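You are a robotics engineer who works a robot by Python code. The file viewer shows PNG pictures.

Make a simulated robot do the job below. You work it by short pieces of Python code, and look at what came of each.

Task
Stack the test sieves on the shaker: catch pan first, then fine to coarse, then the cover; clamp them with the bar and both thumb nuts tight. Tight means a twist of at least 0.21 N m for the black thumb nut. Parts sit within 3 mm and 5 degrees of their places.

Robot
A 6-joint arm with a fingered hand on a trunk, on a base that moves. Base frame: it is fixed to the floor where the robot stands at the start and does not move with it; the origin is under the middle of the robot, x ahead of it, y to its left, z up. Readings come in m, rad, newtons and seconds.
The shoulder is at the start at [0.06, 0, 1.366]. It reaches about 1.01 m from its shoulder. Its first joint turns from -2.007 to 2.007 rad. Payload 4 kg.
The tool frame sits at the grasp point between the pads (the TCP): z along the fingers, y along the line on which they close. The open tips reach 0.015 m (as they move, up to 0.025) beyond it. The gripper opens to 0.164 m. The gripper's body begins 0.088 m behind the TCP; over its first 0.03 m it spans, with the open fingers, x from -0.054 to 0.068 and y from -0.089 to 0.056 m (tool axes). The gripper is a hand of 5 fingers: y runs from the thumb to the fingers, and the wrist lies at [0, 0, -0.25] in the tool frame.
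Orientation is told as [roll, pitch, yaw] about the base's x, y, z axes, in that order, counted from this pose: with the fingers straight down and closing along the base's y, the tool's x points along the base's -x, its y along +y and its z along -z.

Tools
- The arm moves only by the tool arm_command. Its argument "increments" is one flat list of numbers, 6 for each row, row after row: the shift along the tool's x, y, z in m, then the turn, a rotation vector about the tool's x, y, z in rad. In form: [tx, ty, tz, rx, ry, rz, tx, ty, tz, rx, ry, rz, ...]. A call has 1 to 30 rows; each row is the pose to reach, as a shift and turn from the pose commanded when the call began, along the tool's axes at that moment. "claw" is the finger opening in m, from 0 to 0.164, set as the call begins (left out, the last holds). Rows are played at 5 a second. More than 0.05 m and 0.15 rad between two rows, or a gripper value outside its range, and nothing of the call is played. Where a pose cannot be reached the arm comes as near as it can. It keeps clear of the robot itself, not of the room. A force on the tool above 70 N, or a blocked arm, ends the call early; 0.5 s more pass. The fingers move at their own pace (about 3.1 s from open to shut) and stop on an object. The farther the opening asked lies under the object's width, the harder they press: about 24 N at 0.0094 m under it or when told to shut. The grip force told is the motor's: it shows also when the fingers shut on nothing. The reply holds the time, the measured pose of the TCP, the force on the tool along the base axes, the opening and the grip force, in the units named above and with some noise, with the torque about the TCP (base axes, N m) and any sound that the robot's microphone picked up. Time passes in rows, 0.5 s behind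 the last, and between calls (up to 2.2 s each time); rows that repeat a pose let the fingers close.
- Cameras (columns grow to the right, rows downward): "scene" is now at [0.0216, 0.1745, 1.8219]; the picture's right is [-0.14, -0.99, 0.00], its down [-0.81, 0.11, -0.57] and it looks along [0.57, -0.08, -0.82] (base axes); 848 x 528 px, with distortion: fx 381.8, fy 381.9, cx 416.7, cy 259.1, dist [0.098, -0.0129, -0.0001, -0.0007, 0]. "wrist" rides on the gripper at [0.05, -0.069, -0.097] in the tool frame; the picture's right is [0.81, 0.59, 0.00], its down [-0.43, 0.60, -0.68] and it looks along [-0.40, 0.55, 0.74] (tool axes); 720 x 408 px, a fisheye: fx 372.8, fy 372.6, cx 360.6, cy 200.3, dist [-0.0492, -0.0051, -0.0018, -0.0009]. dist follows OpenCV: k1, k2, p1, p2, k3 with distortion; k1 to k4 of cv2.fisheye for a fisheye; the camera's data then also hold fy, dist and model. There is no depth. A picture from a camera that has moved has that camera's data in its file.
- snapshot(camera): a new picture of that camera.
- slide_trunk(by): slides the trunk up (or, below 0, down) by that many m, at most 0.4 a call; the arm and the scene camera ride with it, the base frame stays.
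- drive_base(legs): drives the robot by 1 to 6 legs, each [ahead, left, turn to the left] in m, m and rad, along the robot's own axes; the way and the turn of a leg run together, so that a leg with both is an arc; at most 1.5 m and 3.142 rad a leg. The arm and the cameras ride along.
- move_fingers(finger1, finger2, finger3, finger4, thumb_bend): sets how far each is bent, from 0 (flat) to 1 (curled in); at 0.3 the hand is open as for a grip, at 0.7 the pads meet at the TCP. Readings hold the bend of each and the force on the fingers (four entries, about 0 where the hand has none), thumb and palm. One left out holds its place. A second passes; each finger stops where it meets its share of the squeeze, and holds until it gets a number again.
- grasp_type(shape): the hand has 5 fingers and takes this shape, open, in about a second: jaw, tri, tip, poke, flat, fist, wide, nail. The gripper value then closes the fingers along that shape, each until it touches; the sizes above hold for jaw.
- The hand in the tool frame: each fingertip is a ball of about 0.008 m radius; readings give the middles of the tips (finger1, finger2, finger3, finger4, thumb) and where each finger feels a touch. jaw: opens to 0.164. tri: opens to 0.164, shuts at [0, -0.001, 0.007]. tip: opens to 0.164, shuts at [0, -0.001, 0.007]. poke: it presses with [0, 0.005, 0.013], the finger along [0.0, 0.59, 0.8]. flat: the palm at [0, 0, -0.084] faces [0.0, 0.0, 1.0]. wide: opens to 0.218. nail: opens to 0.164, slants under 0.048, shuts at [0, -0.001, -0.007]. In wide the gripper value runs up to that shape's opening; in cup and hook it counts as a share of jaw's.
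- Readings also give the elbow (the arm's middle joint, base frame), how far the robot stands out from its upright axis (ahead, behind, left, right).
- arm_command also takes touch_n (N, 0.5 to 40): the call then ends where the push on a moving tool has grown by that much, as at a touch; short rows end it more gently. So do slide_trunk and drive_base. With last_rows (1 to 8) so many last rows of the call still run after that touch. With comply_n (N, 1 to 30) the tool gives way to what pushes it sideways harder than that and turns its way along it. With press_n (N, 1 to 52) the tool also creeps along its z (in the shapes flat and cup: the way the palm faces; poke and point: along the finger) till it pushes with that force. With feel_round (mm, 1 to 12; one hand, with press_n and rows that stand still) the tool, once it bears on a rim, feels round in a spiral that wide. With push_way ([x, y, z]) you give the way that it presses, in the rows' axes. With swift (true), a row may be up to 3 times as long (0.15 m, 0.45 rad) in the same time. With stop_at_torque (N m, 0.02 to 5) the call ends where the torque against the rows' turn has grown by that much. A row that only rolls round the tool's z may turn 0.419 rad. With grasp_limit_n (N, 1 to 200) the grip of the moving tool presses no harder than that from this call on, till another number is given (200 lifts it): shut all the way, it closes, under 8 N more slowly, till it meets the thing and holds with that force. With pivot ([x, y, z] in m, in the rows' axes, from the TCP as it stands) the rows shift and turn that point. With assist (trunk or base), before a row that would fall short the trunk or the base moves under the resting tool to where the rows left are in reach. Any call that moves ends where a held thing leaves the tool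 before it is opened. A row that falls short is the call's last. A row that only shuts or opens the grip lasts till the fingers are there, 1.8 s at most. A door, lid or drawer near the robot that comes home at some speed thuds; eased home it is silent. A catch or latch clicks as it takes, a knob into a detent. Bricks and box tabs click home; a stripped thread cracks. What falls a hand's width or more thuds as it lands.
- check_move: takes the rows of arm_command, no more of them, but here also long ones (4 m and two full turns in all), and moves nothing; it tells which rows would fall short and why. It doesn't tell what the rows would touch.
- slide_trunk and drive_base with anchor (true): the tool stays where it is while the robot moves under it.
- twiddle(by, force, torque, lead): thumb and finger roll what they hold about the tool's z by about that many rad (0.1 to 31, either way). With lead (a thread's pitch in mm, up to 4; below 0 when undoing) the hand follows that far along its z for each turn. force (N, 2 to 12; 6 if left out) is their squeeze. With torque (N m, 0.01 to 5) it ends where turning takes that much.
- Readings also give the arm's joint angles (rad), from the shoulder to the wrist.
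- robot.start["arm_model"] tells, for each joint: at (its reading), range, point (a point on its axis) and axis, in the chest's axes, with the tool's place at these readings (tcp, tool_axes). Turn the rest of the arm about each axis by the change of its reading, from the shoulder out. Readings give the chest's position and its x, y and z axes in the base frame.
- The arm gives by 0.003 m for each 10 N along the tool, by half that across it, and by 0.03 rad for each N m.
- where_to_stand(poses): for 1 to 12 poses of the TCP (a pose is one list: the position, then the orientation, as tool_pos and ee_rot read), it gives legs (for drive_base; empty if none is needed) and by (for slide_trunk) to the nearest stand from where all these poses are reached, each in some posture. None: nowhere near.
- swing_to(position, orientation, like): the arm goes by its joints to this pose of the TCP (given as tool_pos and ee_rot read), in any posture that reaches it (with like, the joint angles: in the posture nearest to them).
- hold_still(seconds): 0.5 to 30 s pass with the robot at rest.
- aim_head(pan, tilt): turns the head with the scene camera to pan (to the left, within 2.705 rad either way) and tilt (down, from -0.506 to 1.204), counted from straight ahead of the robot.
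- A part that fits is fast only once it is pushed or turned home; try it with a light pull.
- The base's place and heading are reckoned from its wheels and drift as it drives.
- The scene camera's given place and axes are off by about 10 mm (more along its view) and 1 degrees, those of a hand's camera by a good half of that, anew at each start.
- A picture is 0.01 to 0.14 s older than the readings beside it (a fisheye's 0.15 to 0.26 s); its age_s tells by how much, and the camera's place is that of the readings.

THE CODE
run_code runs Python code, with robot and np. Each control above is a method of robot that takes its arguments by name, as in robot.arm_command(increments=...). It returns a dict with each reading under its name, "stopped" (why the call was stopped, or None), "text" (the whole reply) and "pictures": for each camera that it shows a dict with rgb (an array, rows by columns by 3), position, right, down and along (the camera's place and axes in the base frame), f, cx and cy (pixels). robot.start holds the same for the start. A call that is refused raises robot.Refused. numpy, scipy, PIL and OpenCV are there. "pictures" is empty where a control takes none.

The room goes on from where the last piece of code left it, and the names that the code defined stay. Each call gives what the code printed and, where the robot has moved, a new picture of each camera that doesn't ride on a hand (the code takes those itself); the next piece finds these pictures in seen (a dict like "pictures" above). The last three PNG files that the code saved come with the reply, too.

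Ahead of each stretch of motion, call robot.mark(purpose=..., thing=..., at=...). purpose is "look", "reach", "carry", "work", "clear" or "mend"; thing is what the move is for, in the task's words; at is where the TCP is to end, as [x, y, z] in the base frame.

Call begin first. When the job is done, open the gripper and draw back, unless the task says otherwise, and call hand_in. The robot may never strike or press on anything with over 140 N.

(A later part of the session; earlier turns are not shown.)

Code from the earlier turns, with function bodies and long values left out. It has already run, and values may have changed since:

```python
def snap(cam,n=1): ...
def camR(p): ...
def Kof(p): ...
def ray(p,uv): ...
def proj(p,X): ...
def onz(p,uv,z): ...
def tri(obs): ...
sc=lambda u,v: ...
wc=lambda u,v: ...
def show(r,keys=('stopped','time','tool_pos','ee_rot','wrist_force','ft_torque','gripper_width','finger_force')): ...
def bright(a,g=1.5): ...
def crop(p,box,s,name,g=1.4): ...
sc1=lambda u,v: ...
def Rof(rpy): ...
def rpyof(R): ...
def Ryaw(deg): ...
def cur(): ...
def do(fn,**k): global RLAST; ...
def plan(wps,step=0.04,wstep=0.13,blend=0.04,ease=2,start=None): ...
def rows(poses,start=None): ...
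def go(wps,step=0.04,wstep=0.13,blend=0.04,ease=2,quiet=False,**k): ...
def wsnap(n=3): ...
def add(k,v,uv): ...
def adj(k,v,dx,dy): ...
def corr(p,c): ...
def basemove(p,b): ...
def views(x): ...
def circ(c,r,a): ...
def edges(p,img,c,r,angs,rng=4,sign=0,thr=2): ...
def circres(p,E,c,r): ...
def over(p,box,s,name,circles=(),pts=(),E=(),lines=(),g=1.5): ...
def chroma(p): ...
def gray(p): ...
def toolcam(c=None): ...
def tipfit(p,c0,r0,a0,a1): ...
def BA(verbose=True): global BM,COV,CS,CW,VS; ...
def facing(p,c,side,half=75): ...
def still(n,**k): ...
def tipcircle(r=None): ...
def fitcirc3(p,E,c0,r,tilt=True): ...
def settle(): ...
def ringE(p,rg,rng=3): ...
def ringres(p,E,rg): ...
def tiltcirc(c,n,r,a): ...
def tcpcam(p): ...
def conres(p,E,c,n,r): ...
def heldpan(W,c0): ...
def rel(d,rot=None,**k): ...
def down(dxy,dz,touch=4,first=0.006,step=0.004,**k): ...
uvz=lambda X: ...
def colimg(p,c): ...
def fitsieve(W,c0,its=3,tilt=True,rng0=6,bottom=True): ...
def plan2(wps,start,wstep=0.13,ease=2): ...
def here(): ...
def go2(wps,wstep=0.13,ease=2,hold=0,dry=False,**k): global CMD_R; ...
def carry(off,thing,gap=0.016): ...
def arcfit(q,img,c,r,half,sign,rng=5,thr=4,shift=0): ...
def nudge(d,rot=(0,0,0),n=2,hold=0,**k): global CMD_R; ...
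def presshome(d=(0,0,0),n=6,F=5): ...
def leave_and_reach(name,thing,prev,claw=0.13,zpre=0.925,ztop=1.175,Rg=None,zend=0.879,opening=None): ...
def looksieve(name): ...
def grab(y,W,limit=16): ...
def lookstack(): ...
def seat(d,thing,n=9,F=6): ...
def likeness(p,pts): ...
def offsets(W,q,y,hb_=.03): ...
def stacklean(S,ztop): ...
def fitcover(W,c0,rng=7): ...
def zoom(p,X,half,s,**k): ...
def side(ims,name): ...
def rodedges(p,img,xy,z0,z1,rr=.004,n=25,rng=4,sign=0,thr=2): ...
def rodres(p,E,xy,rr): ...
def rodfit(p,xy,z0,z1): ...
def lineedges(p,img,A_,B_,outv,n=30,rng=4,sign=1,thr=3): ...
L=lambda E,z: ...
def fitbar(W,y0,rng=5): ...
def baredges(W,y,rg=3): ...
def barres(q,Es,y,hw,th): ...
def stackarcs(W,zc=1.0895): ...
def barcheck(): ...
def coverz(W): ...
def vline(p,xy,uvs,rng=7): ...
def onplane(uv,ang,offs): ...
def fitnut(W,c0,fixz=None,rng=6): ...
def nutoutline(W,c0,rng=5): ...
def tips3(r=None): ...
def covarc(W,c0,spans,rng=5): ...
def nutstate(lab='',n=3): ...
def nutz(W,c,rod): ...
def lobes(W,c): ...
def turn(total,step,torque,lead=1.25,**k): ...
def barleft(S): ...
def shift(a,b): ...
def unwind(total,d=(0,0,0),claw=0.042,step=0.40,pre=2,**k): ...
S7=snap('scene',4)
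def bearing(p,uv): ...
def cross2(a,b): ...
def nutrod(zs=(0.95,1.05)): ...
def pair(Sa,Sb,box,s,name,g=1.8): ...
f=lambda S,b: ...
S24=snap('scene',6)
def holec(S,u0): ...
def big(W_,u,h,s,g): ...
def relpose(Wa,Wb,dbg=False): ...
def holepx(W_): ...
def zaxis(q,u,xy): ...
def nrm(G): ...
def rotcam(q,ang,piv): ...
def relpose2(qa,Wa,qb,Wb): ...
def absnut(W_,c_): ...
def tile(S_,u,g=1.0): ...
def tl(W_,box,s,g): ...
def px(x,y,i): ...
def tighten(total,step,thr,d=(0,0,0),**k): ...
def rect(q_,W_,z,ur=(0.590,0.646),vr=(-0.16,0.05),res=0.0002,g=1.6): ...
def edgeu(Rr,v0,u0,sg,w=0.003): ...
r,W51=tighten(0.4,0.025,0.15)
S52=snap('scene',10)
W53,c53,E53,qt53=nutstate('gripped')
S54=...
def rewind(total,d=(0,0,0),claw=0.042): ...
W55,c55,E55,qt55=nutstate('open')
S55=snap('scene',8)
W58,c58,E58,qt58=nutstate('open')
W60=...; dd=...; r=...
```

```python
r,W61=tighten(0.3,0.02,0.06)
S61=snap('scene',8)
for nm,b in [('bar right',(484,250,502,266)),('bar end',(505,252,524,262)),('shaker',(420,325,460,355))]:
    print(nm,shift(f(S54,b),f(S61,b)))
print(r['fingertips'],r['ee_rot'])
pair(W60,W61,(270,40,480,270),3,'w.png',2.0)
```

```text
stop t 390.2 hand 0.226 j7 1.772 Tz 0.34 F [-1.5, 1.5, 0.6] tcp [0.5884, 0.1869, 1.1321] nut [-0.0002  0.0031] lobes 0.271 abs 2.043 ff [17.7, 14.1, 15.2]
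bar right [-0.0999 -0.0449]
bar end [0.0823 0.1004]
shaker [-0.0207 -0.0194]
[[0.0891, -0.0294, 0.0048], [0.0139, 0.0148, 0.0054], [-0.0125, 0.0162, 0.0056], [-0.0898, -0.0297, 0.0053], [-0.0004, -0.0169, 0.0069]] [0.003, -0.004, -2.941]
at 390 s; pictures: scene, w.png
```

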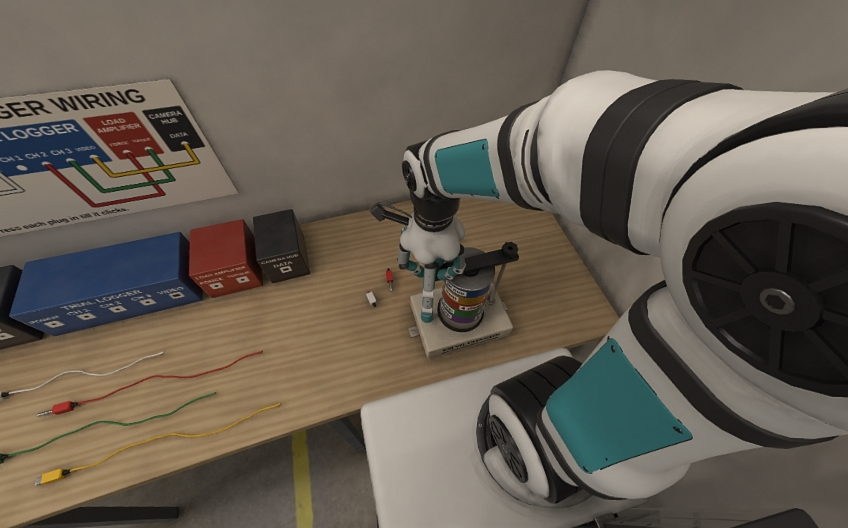

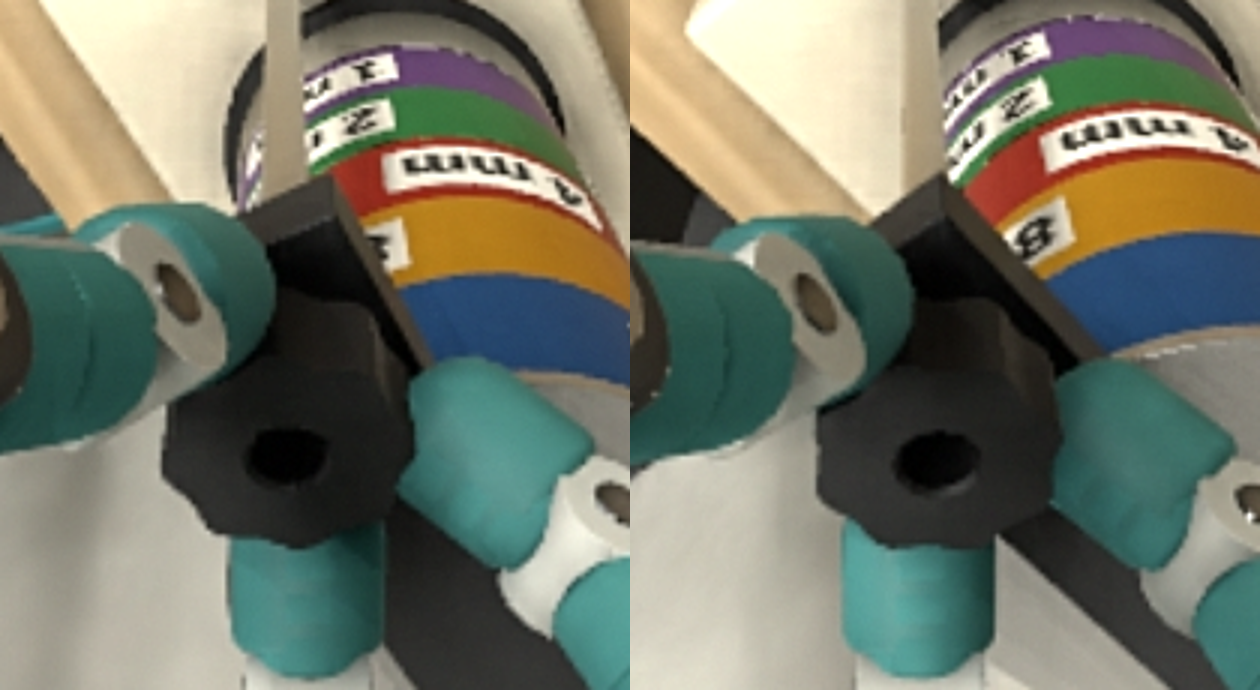

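```python
CMD_R=None
t,R=here(); tg=t+[0.0426,-0.1520,0.0012]; Rb=Ryaw(np.degrees(-2.93))
robot.mark(purpose="reach",thing="first thumb nut (check that it is still tight)",at=[0.631,0.035,1.1335])
ps=[(t,R),(t,R)]+plan2([(t+[0,0,0.034],R,0.015,0.012),(tg+[0,0,0.033],Rb,0.035,0.012),(tg,Rb,0.011,0)],(t,R),0.14,2); ps+=[ps[-1]]*2
print(len(ps),robot.check_move(increments=rows(ps,(t,R)))['text'].split('\n')[0])
r=do('arm_command',increments=rows(ps,(t,R)),claw=0.047); show(r)
W62,c62,E62,qt62=nutstate('at B',5); lo=lobes(W62,c62); print(lo,'phase now',(lo[0]-r['ee_rot'][2])%(np.pi/4),'before',(0.218-W51['st']['ee_rot'][2])%(np.pi/4)); S62=snap('scene',10)
ref=shift(f(S7,(425,330,470,358)),f(S62,(425,330,470,358))); print('A',holec(S62,(431.3,268))-ref)
crop(W62,(250,40,490,280),4,'w.png',1.6); pair(S24,S62,(410,230,530,340),6,'s.png',2.0)
```

```text
16 every row is in reach
{'stopped': None, 'time': 395.1, 'tool_pos': [0.6305, 0.0334, 1.132], 'ee_rot': [-0.006, 0.001, -2.941], 'wrist_force': [0.7, -0.3, -1.2], 'ft_torque': [-0.03, 0.01, 0.04], 'gripper_width': 0.0496, 'finger_force': 0.1}
   ['mean force: [-0.14, -0.09, 0.0]', "joints allow a turn about the tool's z of: [1.745, -4.189]"]
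at B tcp [0.6304 0.0338 1.1324] [-0.003   0.0039 -2.943 ] nut [ 0.0007 -0.001   0.0036] 0.0045
(np.float64(-0.282), np.float64(0.00075)) phase now 0.30280550980765497 before 0.4233981633974483
A [431.3146 267.9413]
at 395 s; pictures: scene, w.png, s.png
```

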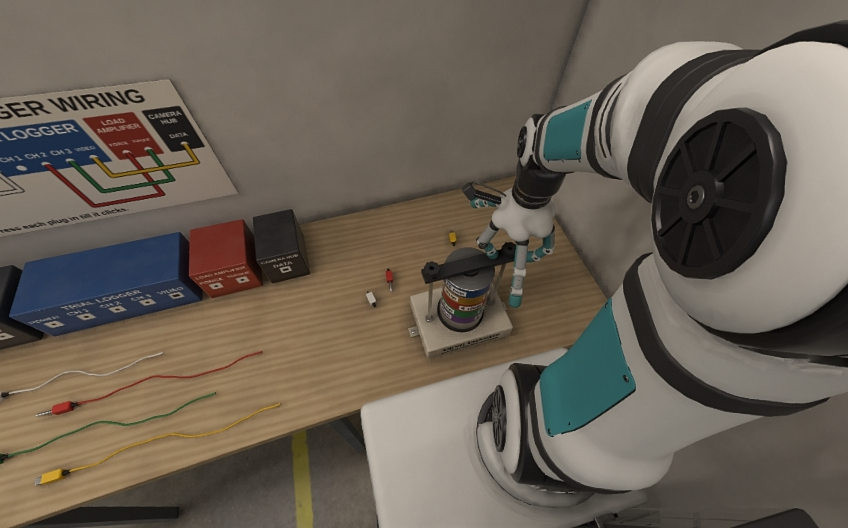

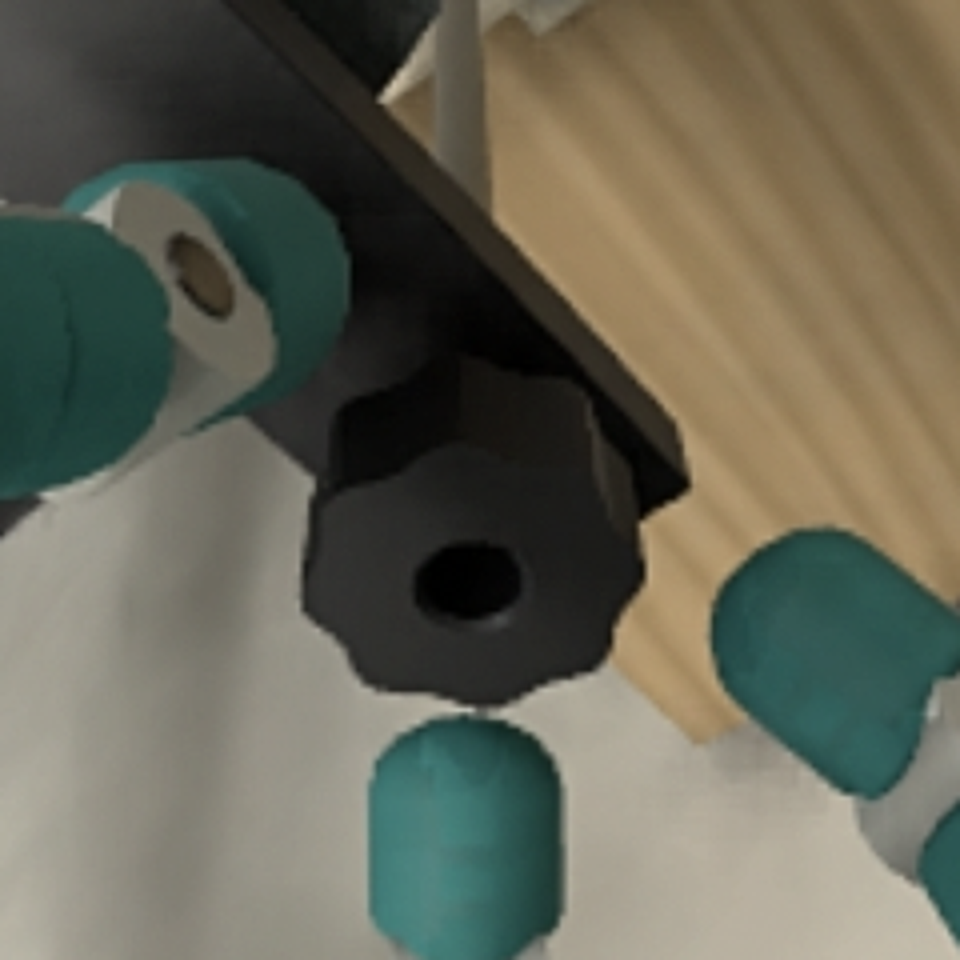

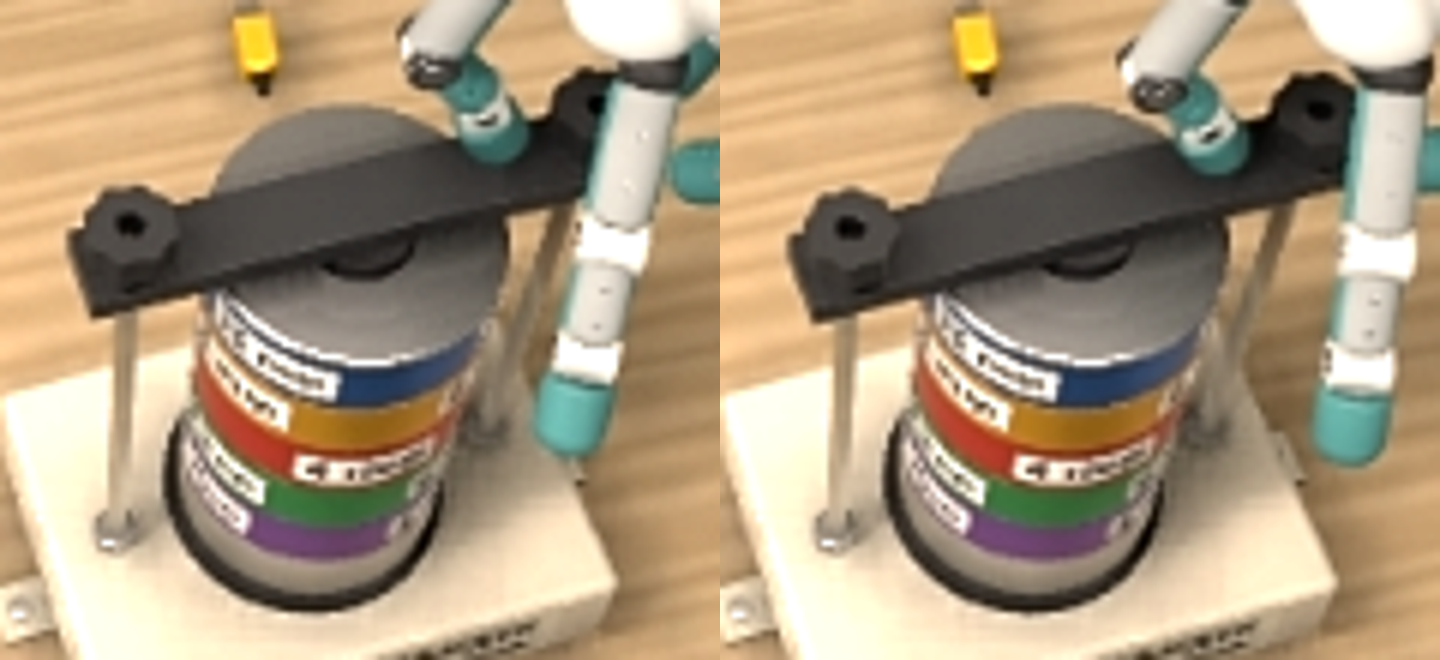

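```python
robot.mark(purpose="work",thing="first thumb nut (check twist)",at=[0.630,0.035,1.1325])
dd=[0.0005,-0.0018,-0.0005]
r=do('arm_command',increments=([x*0.6 for x in dd]+[0,0,0])+(dd+[0,0,0])*4,claw=0.010,grasp_limit_n=20); show(r); print(r['finger forces'])
if r['finger_force']<15:
    r=still(1); show(r); print(r['finger forces'])
W63,c63,E63,qt63=nutstate('gripped'); print(lobes(W63,c63),absnut(W63,c63))
if r['finger_force']>15 and np.hypot(*r['wrist_force'][:2])<8:
    r,W64=tighten(1.2,0.04,0.30)
    print(r['fingertips'],r['ee_rot'])
    S64=snap('scene',8)
    pair(W63,W64,(270,40,480,270),3,'w.png',2.0)
    for nm,b in [('nutA',(422,258,442,274)),('bar left',(420,272,445,286)),('shaker',(420,325,460,355))]:
        print(nm,shift(f(S62,b),f(S64,b)))
```

```text
{'stopped': None, 'time': 397.2, 'tool_pos': [0.6303, 0.0353, 1.1324], 'ee_rot': [-0.006, 0.001, -2.943], 'wrist_force': [0.5, -2.0, -1.5], 'ft_torque': [-0.07, 0.01, -0.02], 'gripper_width': 0.0275, 'finger_force': 20.4}
   ['mean force: [0.31, -0.58, 0.08]', 'touch: [-, [0.009, 0.0113, 0.0057], [-0.0078, 0.013, 0.0049], -, [-0.0011, -0.0136, 0.005]]', "joints allow a turn about the tool's z of: [1.745, -4.189]"]
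[0.0, 11.0, 9.9, 0.0, 14.8, 0.0]
gripped tcp [0.6314 0.0356 1.1315] [-0.0049  0.004  -2.9439] nut [-0.0003  0.0024  0.0036] 0.0047
(np.float64(-0.283), np.float64(0.00071)) 0.993
stop t 399.6 hand 0.241 j7 1.517 Tz 0.32 F [-1.3, 1.5, -0.9] tcp [0.6303, 0.0363, 1.1327] nut [0.0009 0.002 ] lobes 0.242 abs 1.759 ff [13.5, 8.8, 16.9]
[[0.0887, -0.0287, 0.0042], [0.0152, 0.0144, 0.0061], [-0.0093, 0.0173, 0.0054], [-0.0895, -0.0291, 0.0052], [0.0003, -0.0185, 0.005]] [-0.006, 0.003, 3.095]
nutA [ 0.0829 -0.0842]
bar left [ 0.1016 -0.1584]
shaker [ 0.024  -0.0945]
at 400 s; pictures: scene, w.png
```

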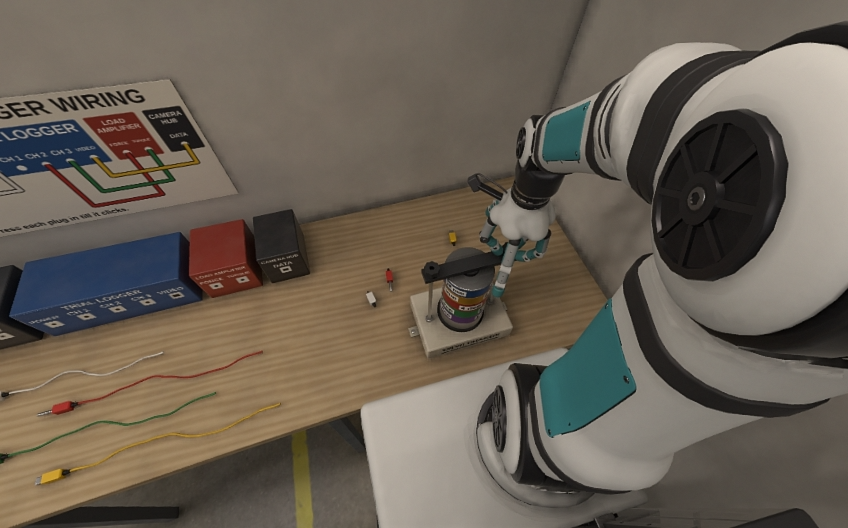

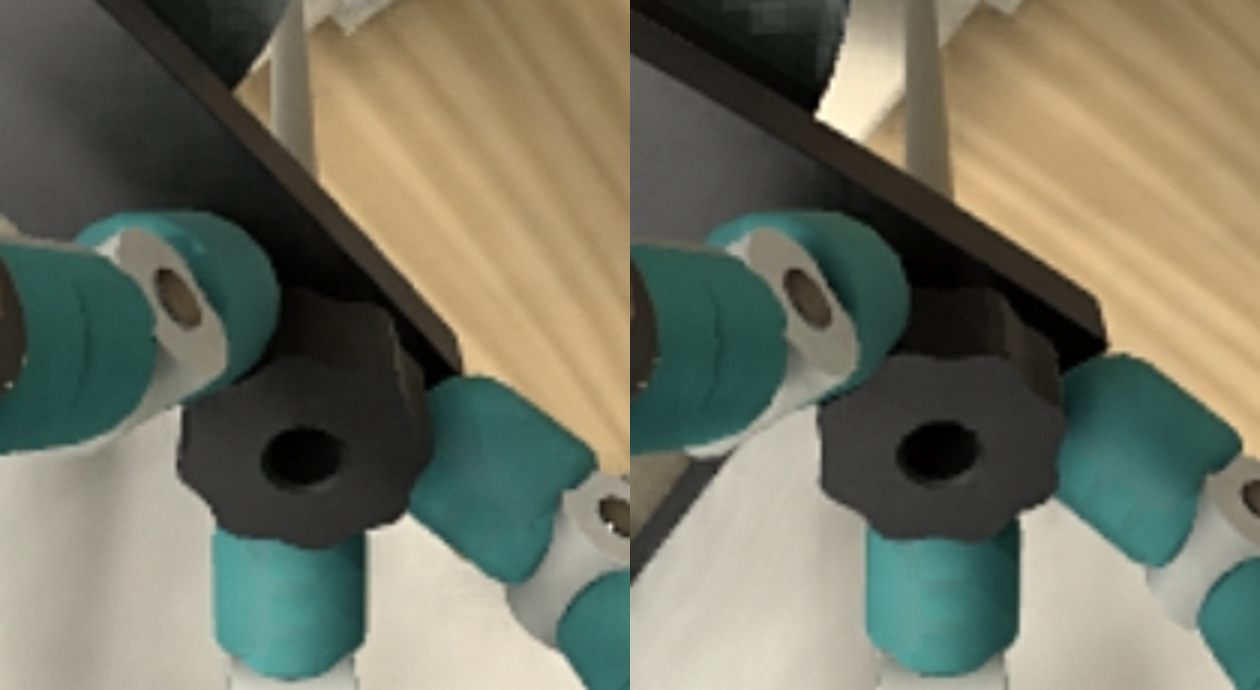

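```python
CMD_R=None
t,R=here(); pe=np.array([0.60,-0.09,1.25])
robot.mark(purpose="clear",thing="clamped sieve stack",at=[float(x) for x in pe])
ps=[(t,R),(t,R)]+plan2([(t+[0,0,0.045],R,0.016,0.015),(pe,R,0.035,0)],(t,R),0.14,2); ps+=[ps[-1]]*2
print(len(ps),robot.check_move(increments=rows(ps,(t,R)))['text'].split('\n')[0])
r=do('arm_command',increments=rows(ps,(t,R)),claw=0.12); show(r)
S65=snap('scene',12); W65=wsnap(4)
crop(S65,(385,215,555,370),7,'s.png',1.7); crop(W65,(0,0,720,408),2,'w.png',1.5)
ref=shift(f(S7,(425,330,470,358)),f(S65,(425,330,470,358))); print('A',holec(S65,(431.3,268))-ref,'B',holec(S65,(510,248))-ref,'cover',shift(f(S7,(455,282,492,296)),f(S65,(455,282,492,296)))-ref)
```

```text
13 every row is in reach
{'stopped': None, 'time': 405.0, 'tool_pos': [0.5988, -0.0905, 1.2487], 'ee_rot': [-0.006, 0.005, 3.085], 'wrist_force': [1.0, -0.2, 0.0], 'ft_torque': [0.0, -0.02, 0.02], 'gripper_width': 0.1189, 'finger_force': 0.0}
   ['mean force: [-0.11, -0.01, 0.15]', "joints allow a turn about the tool's z of: [1.745, -4.014]"]
A [430.9476 267.9775] B [509.2294 248.1624] cover [-0.6519  0.1157]
at 405 s; pictures: scene, s.png, w.png
```

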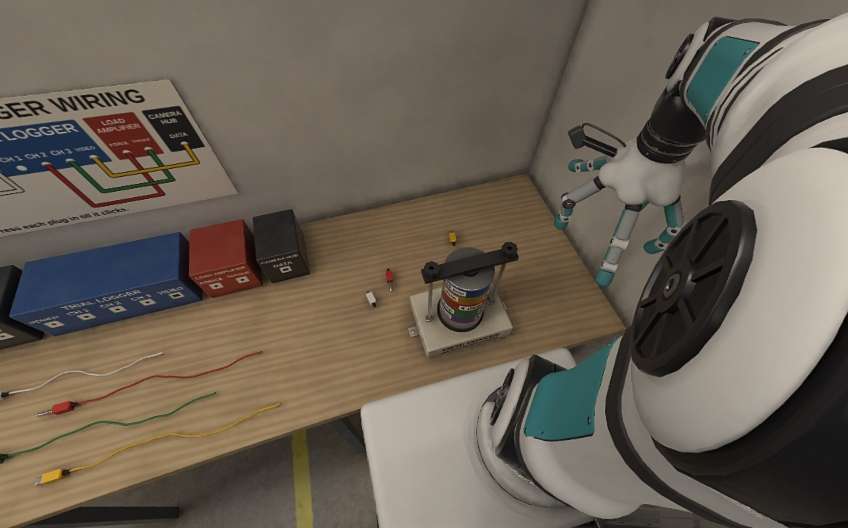

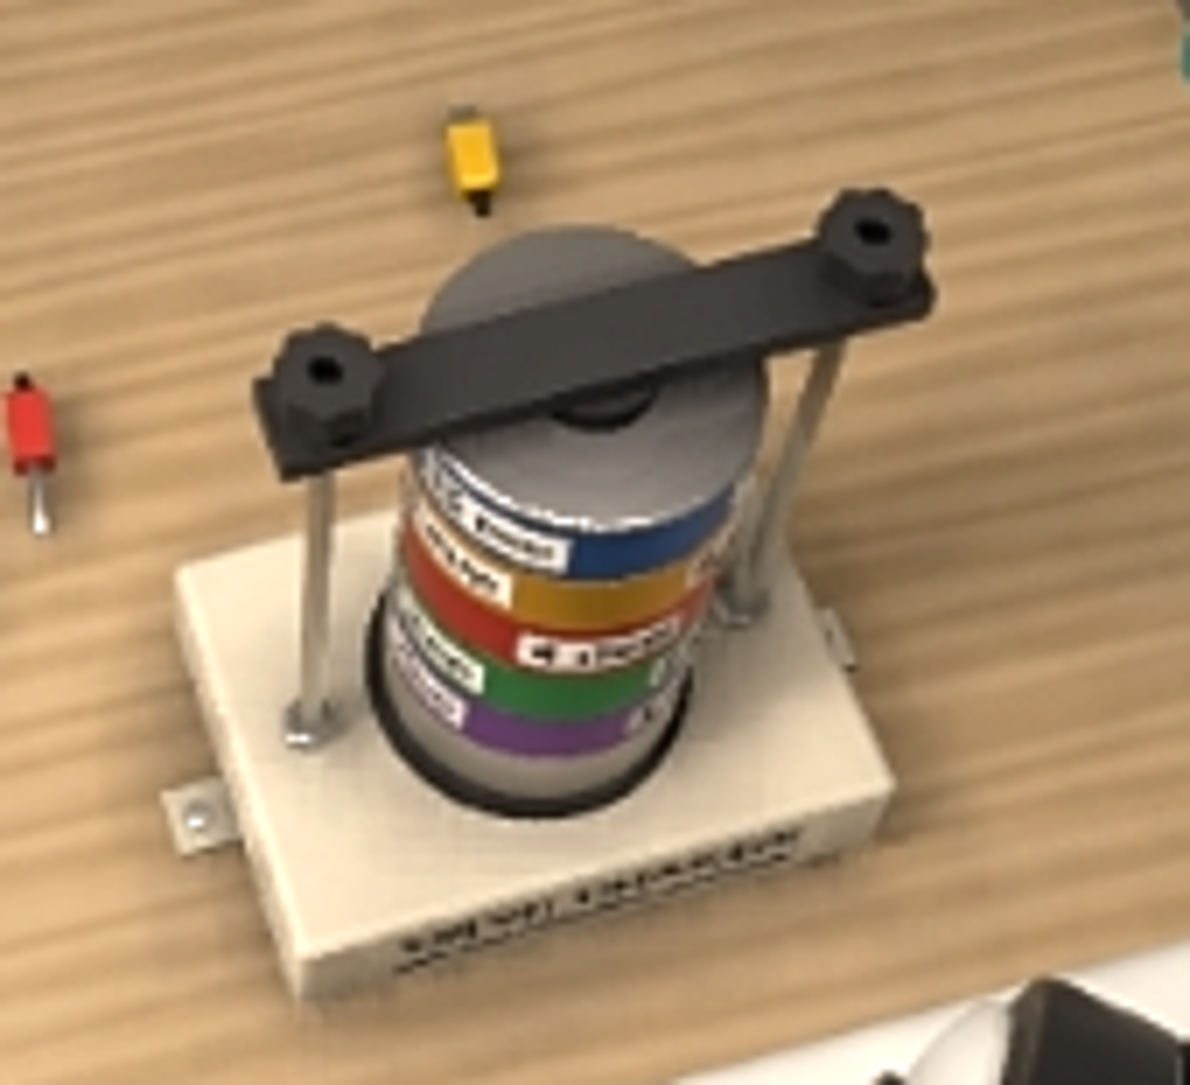

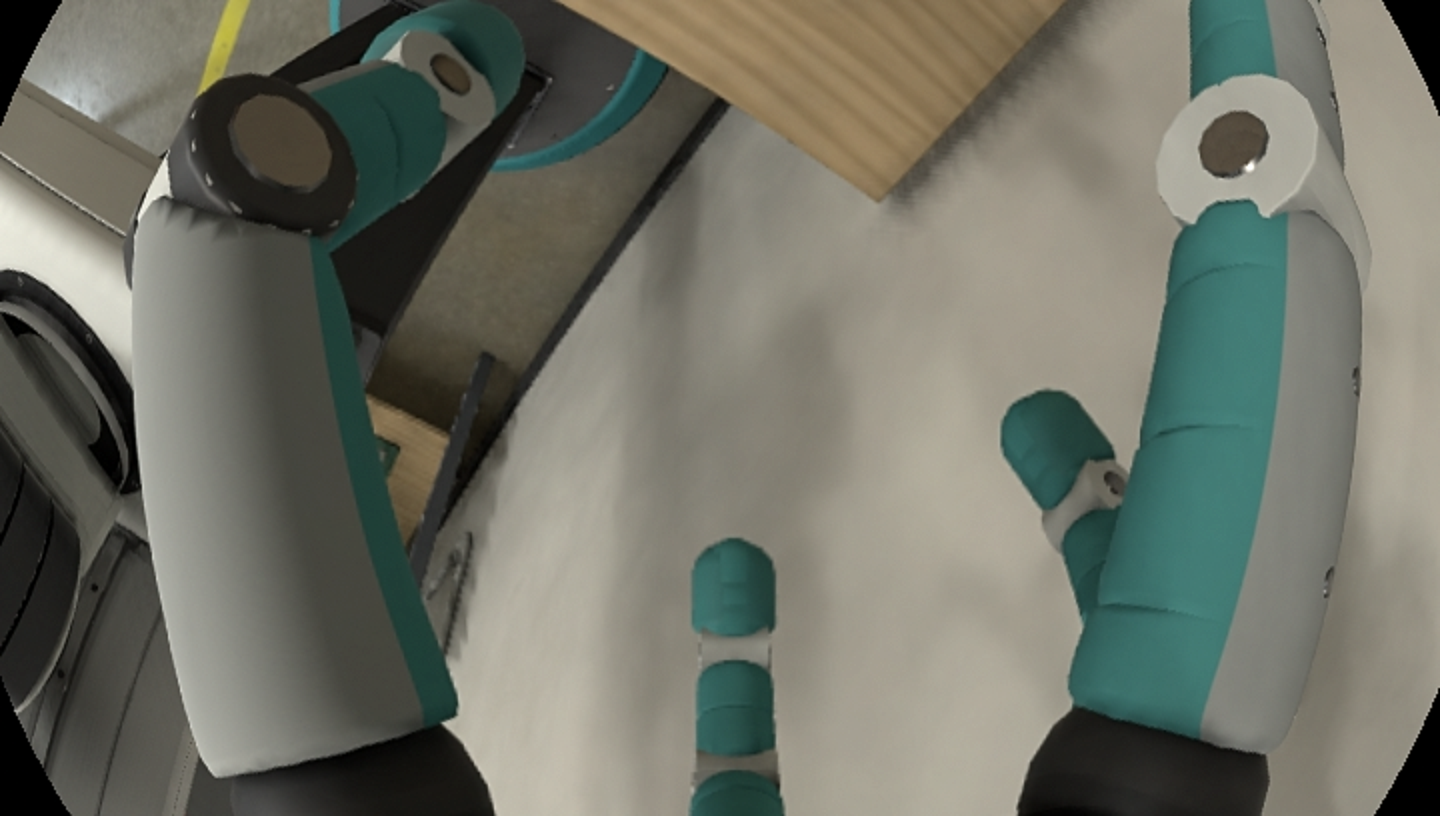

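Request:
hand_in()

```text
Handed in.
```

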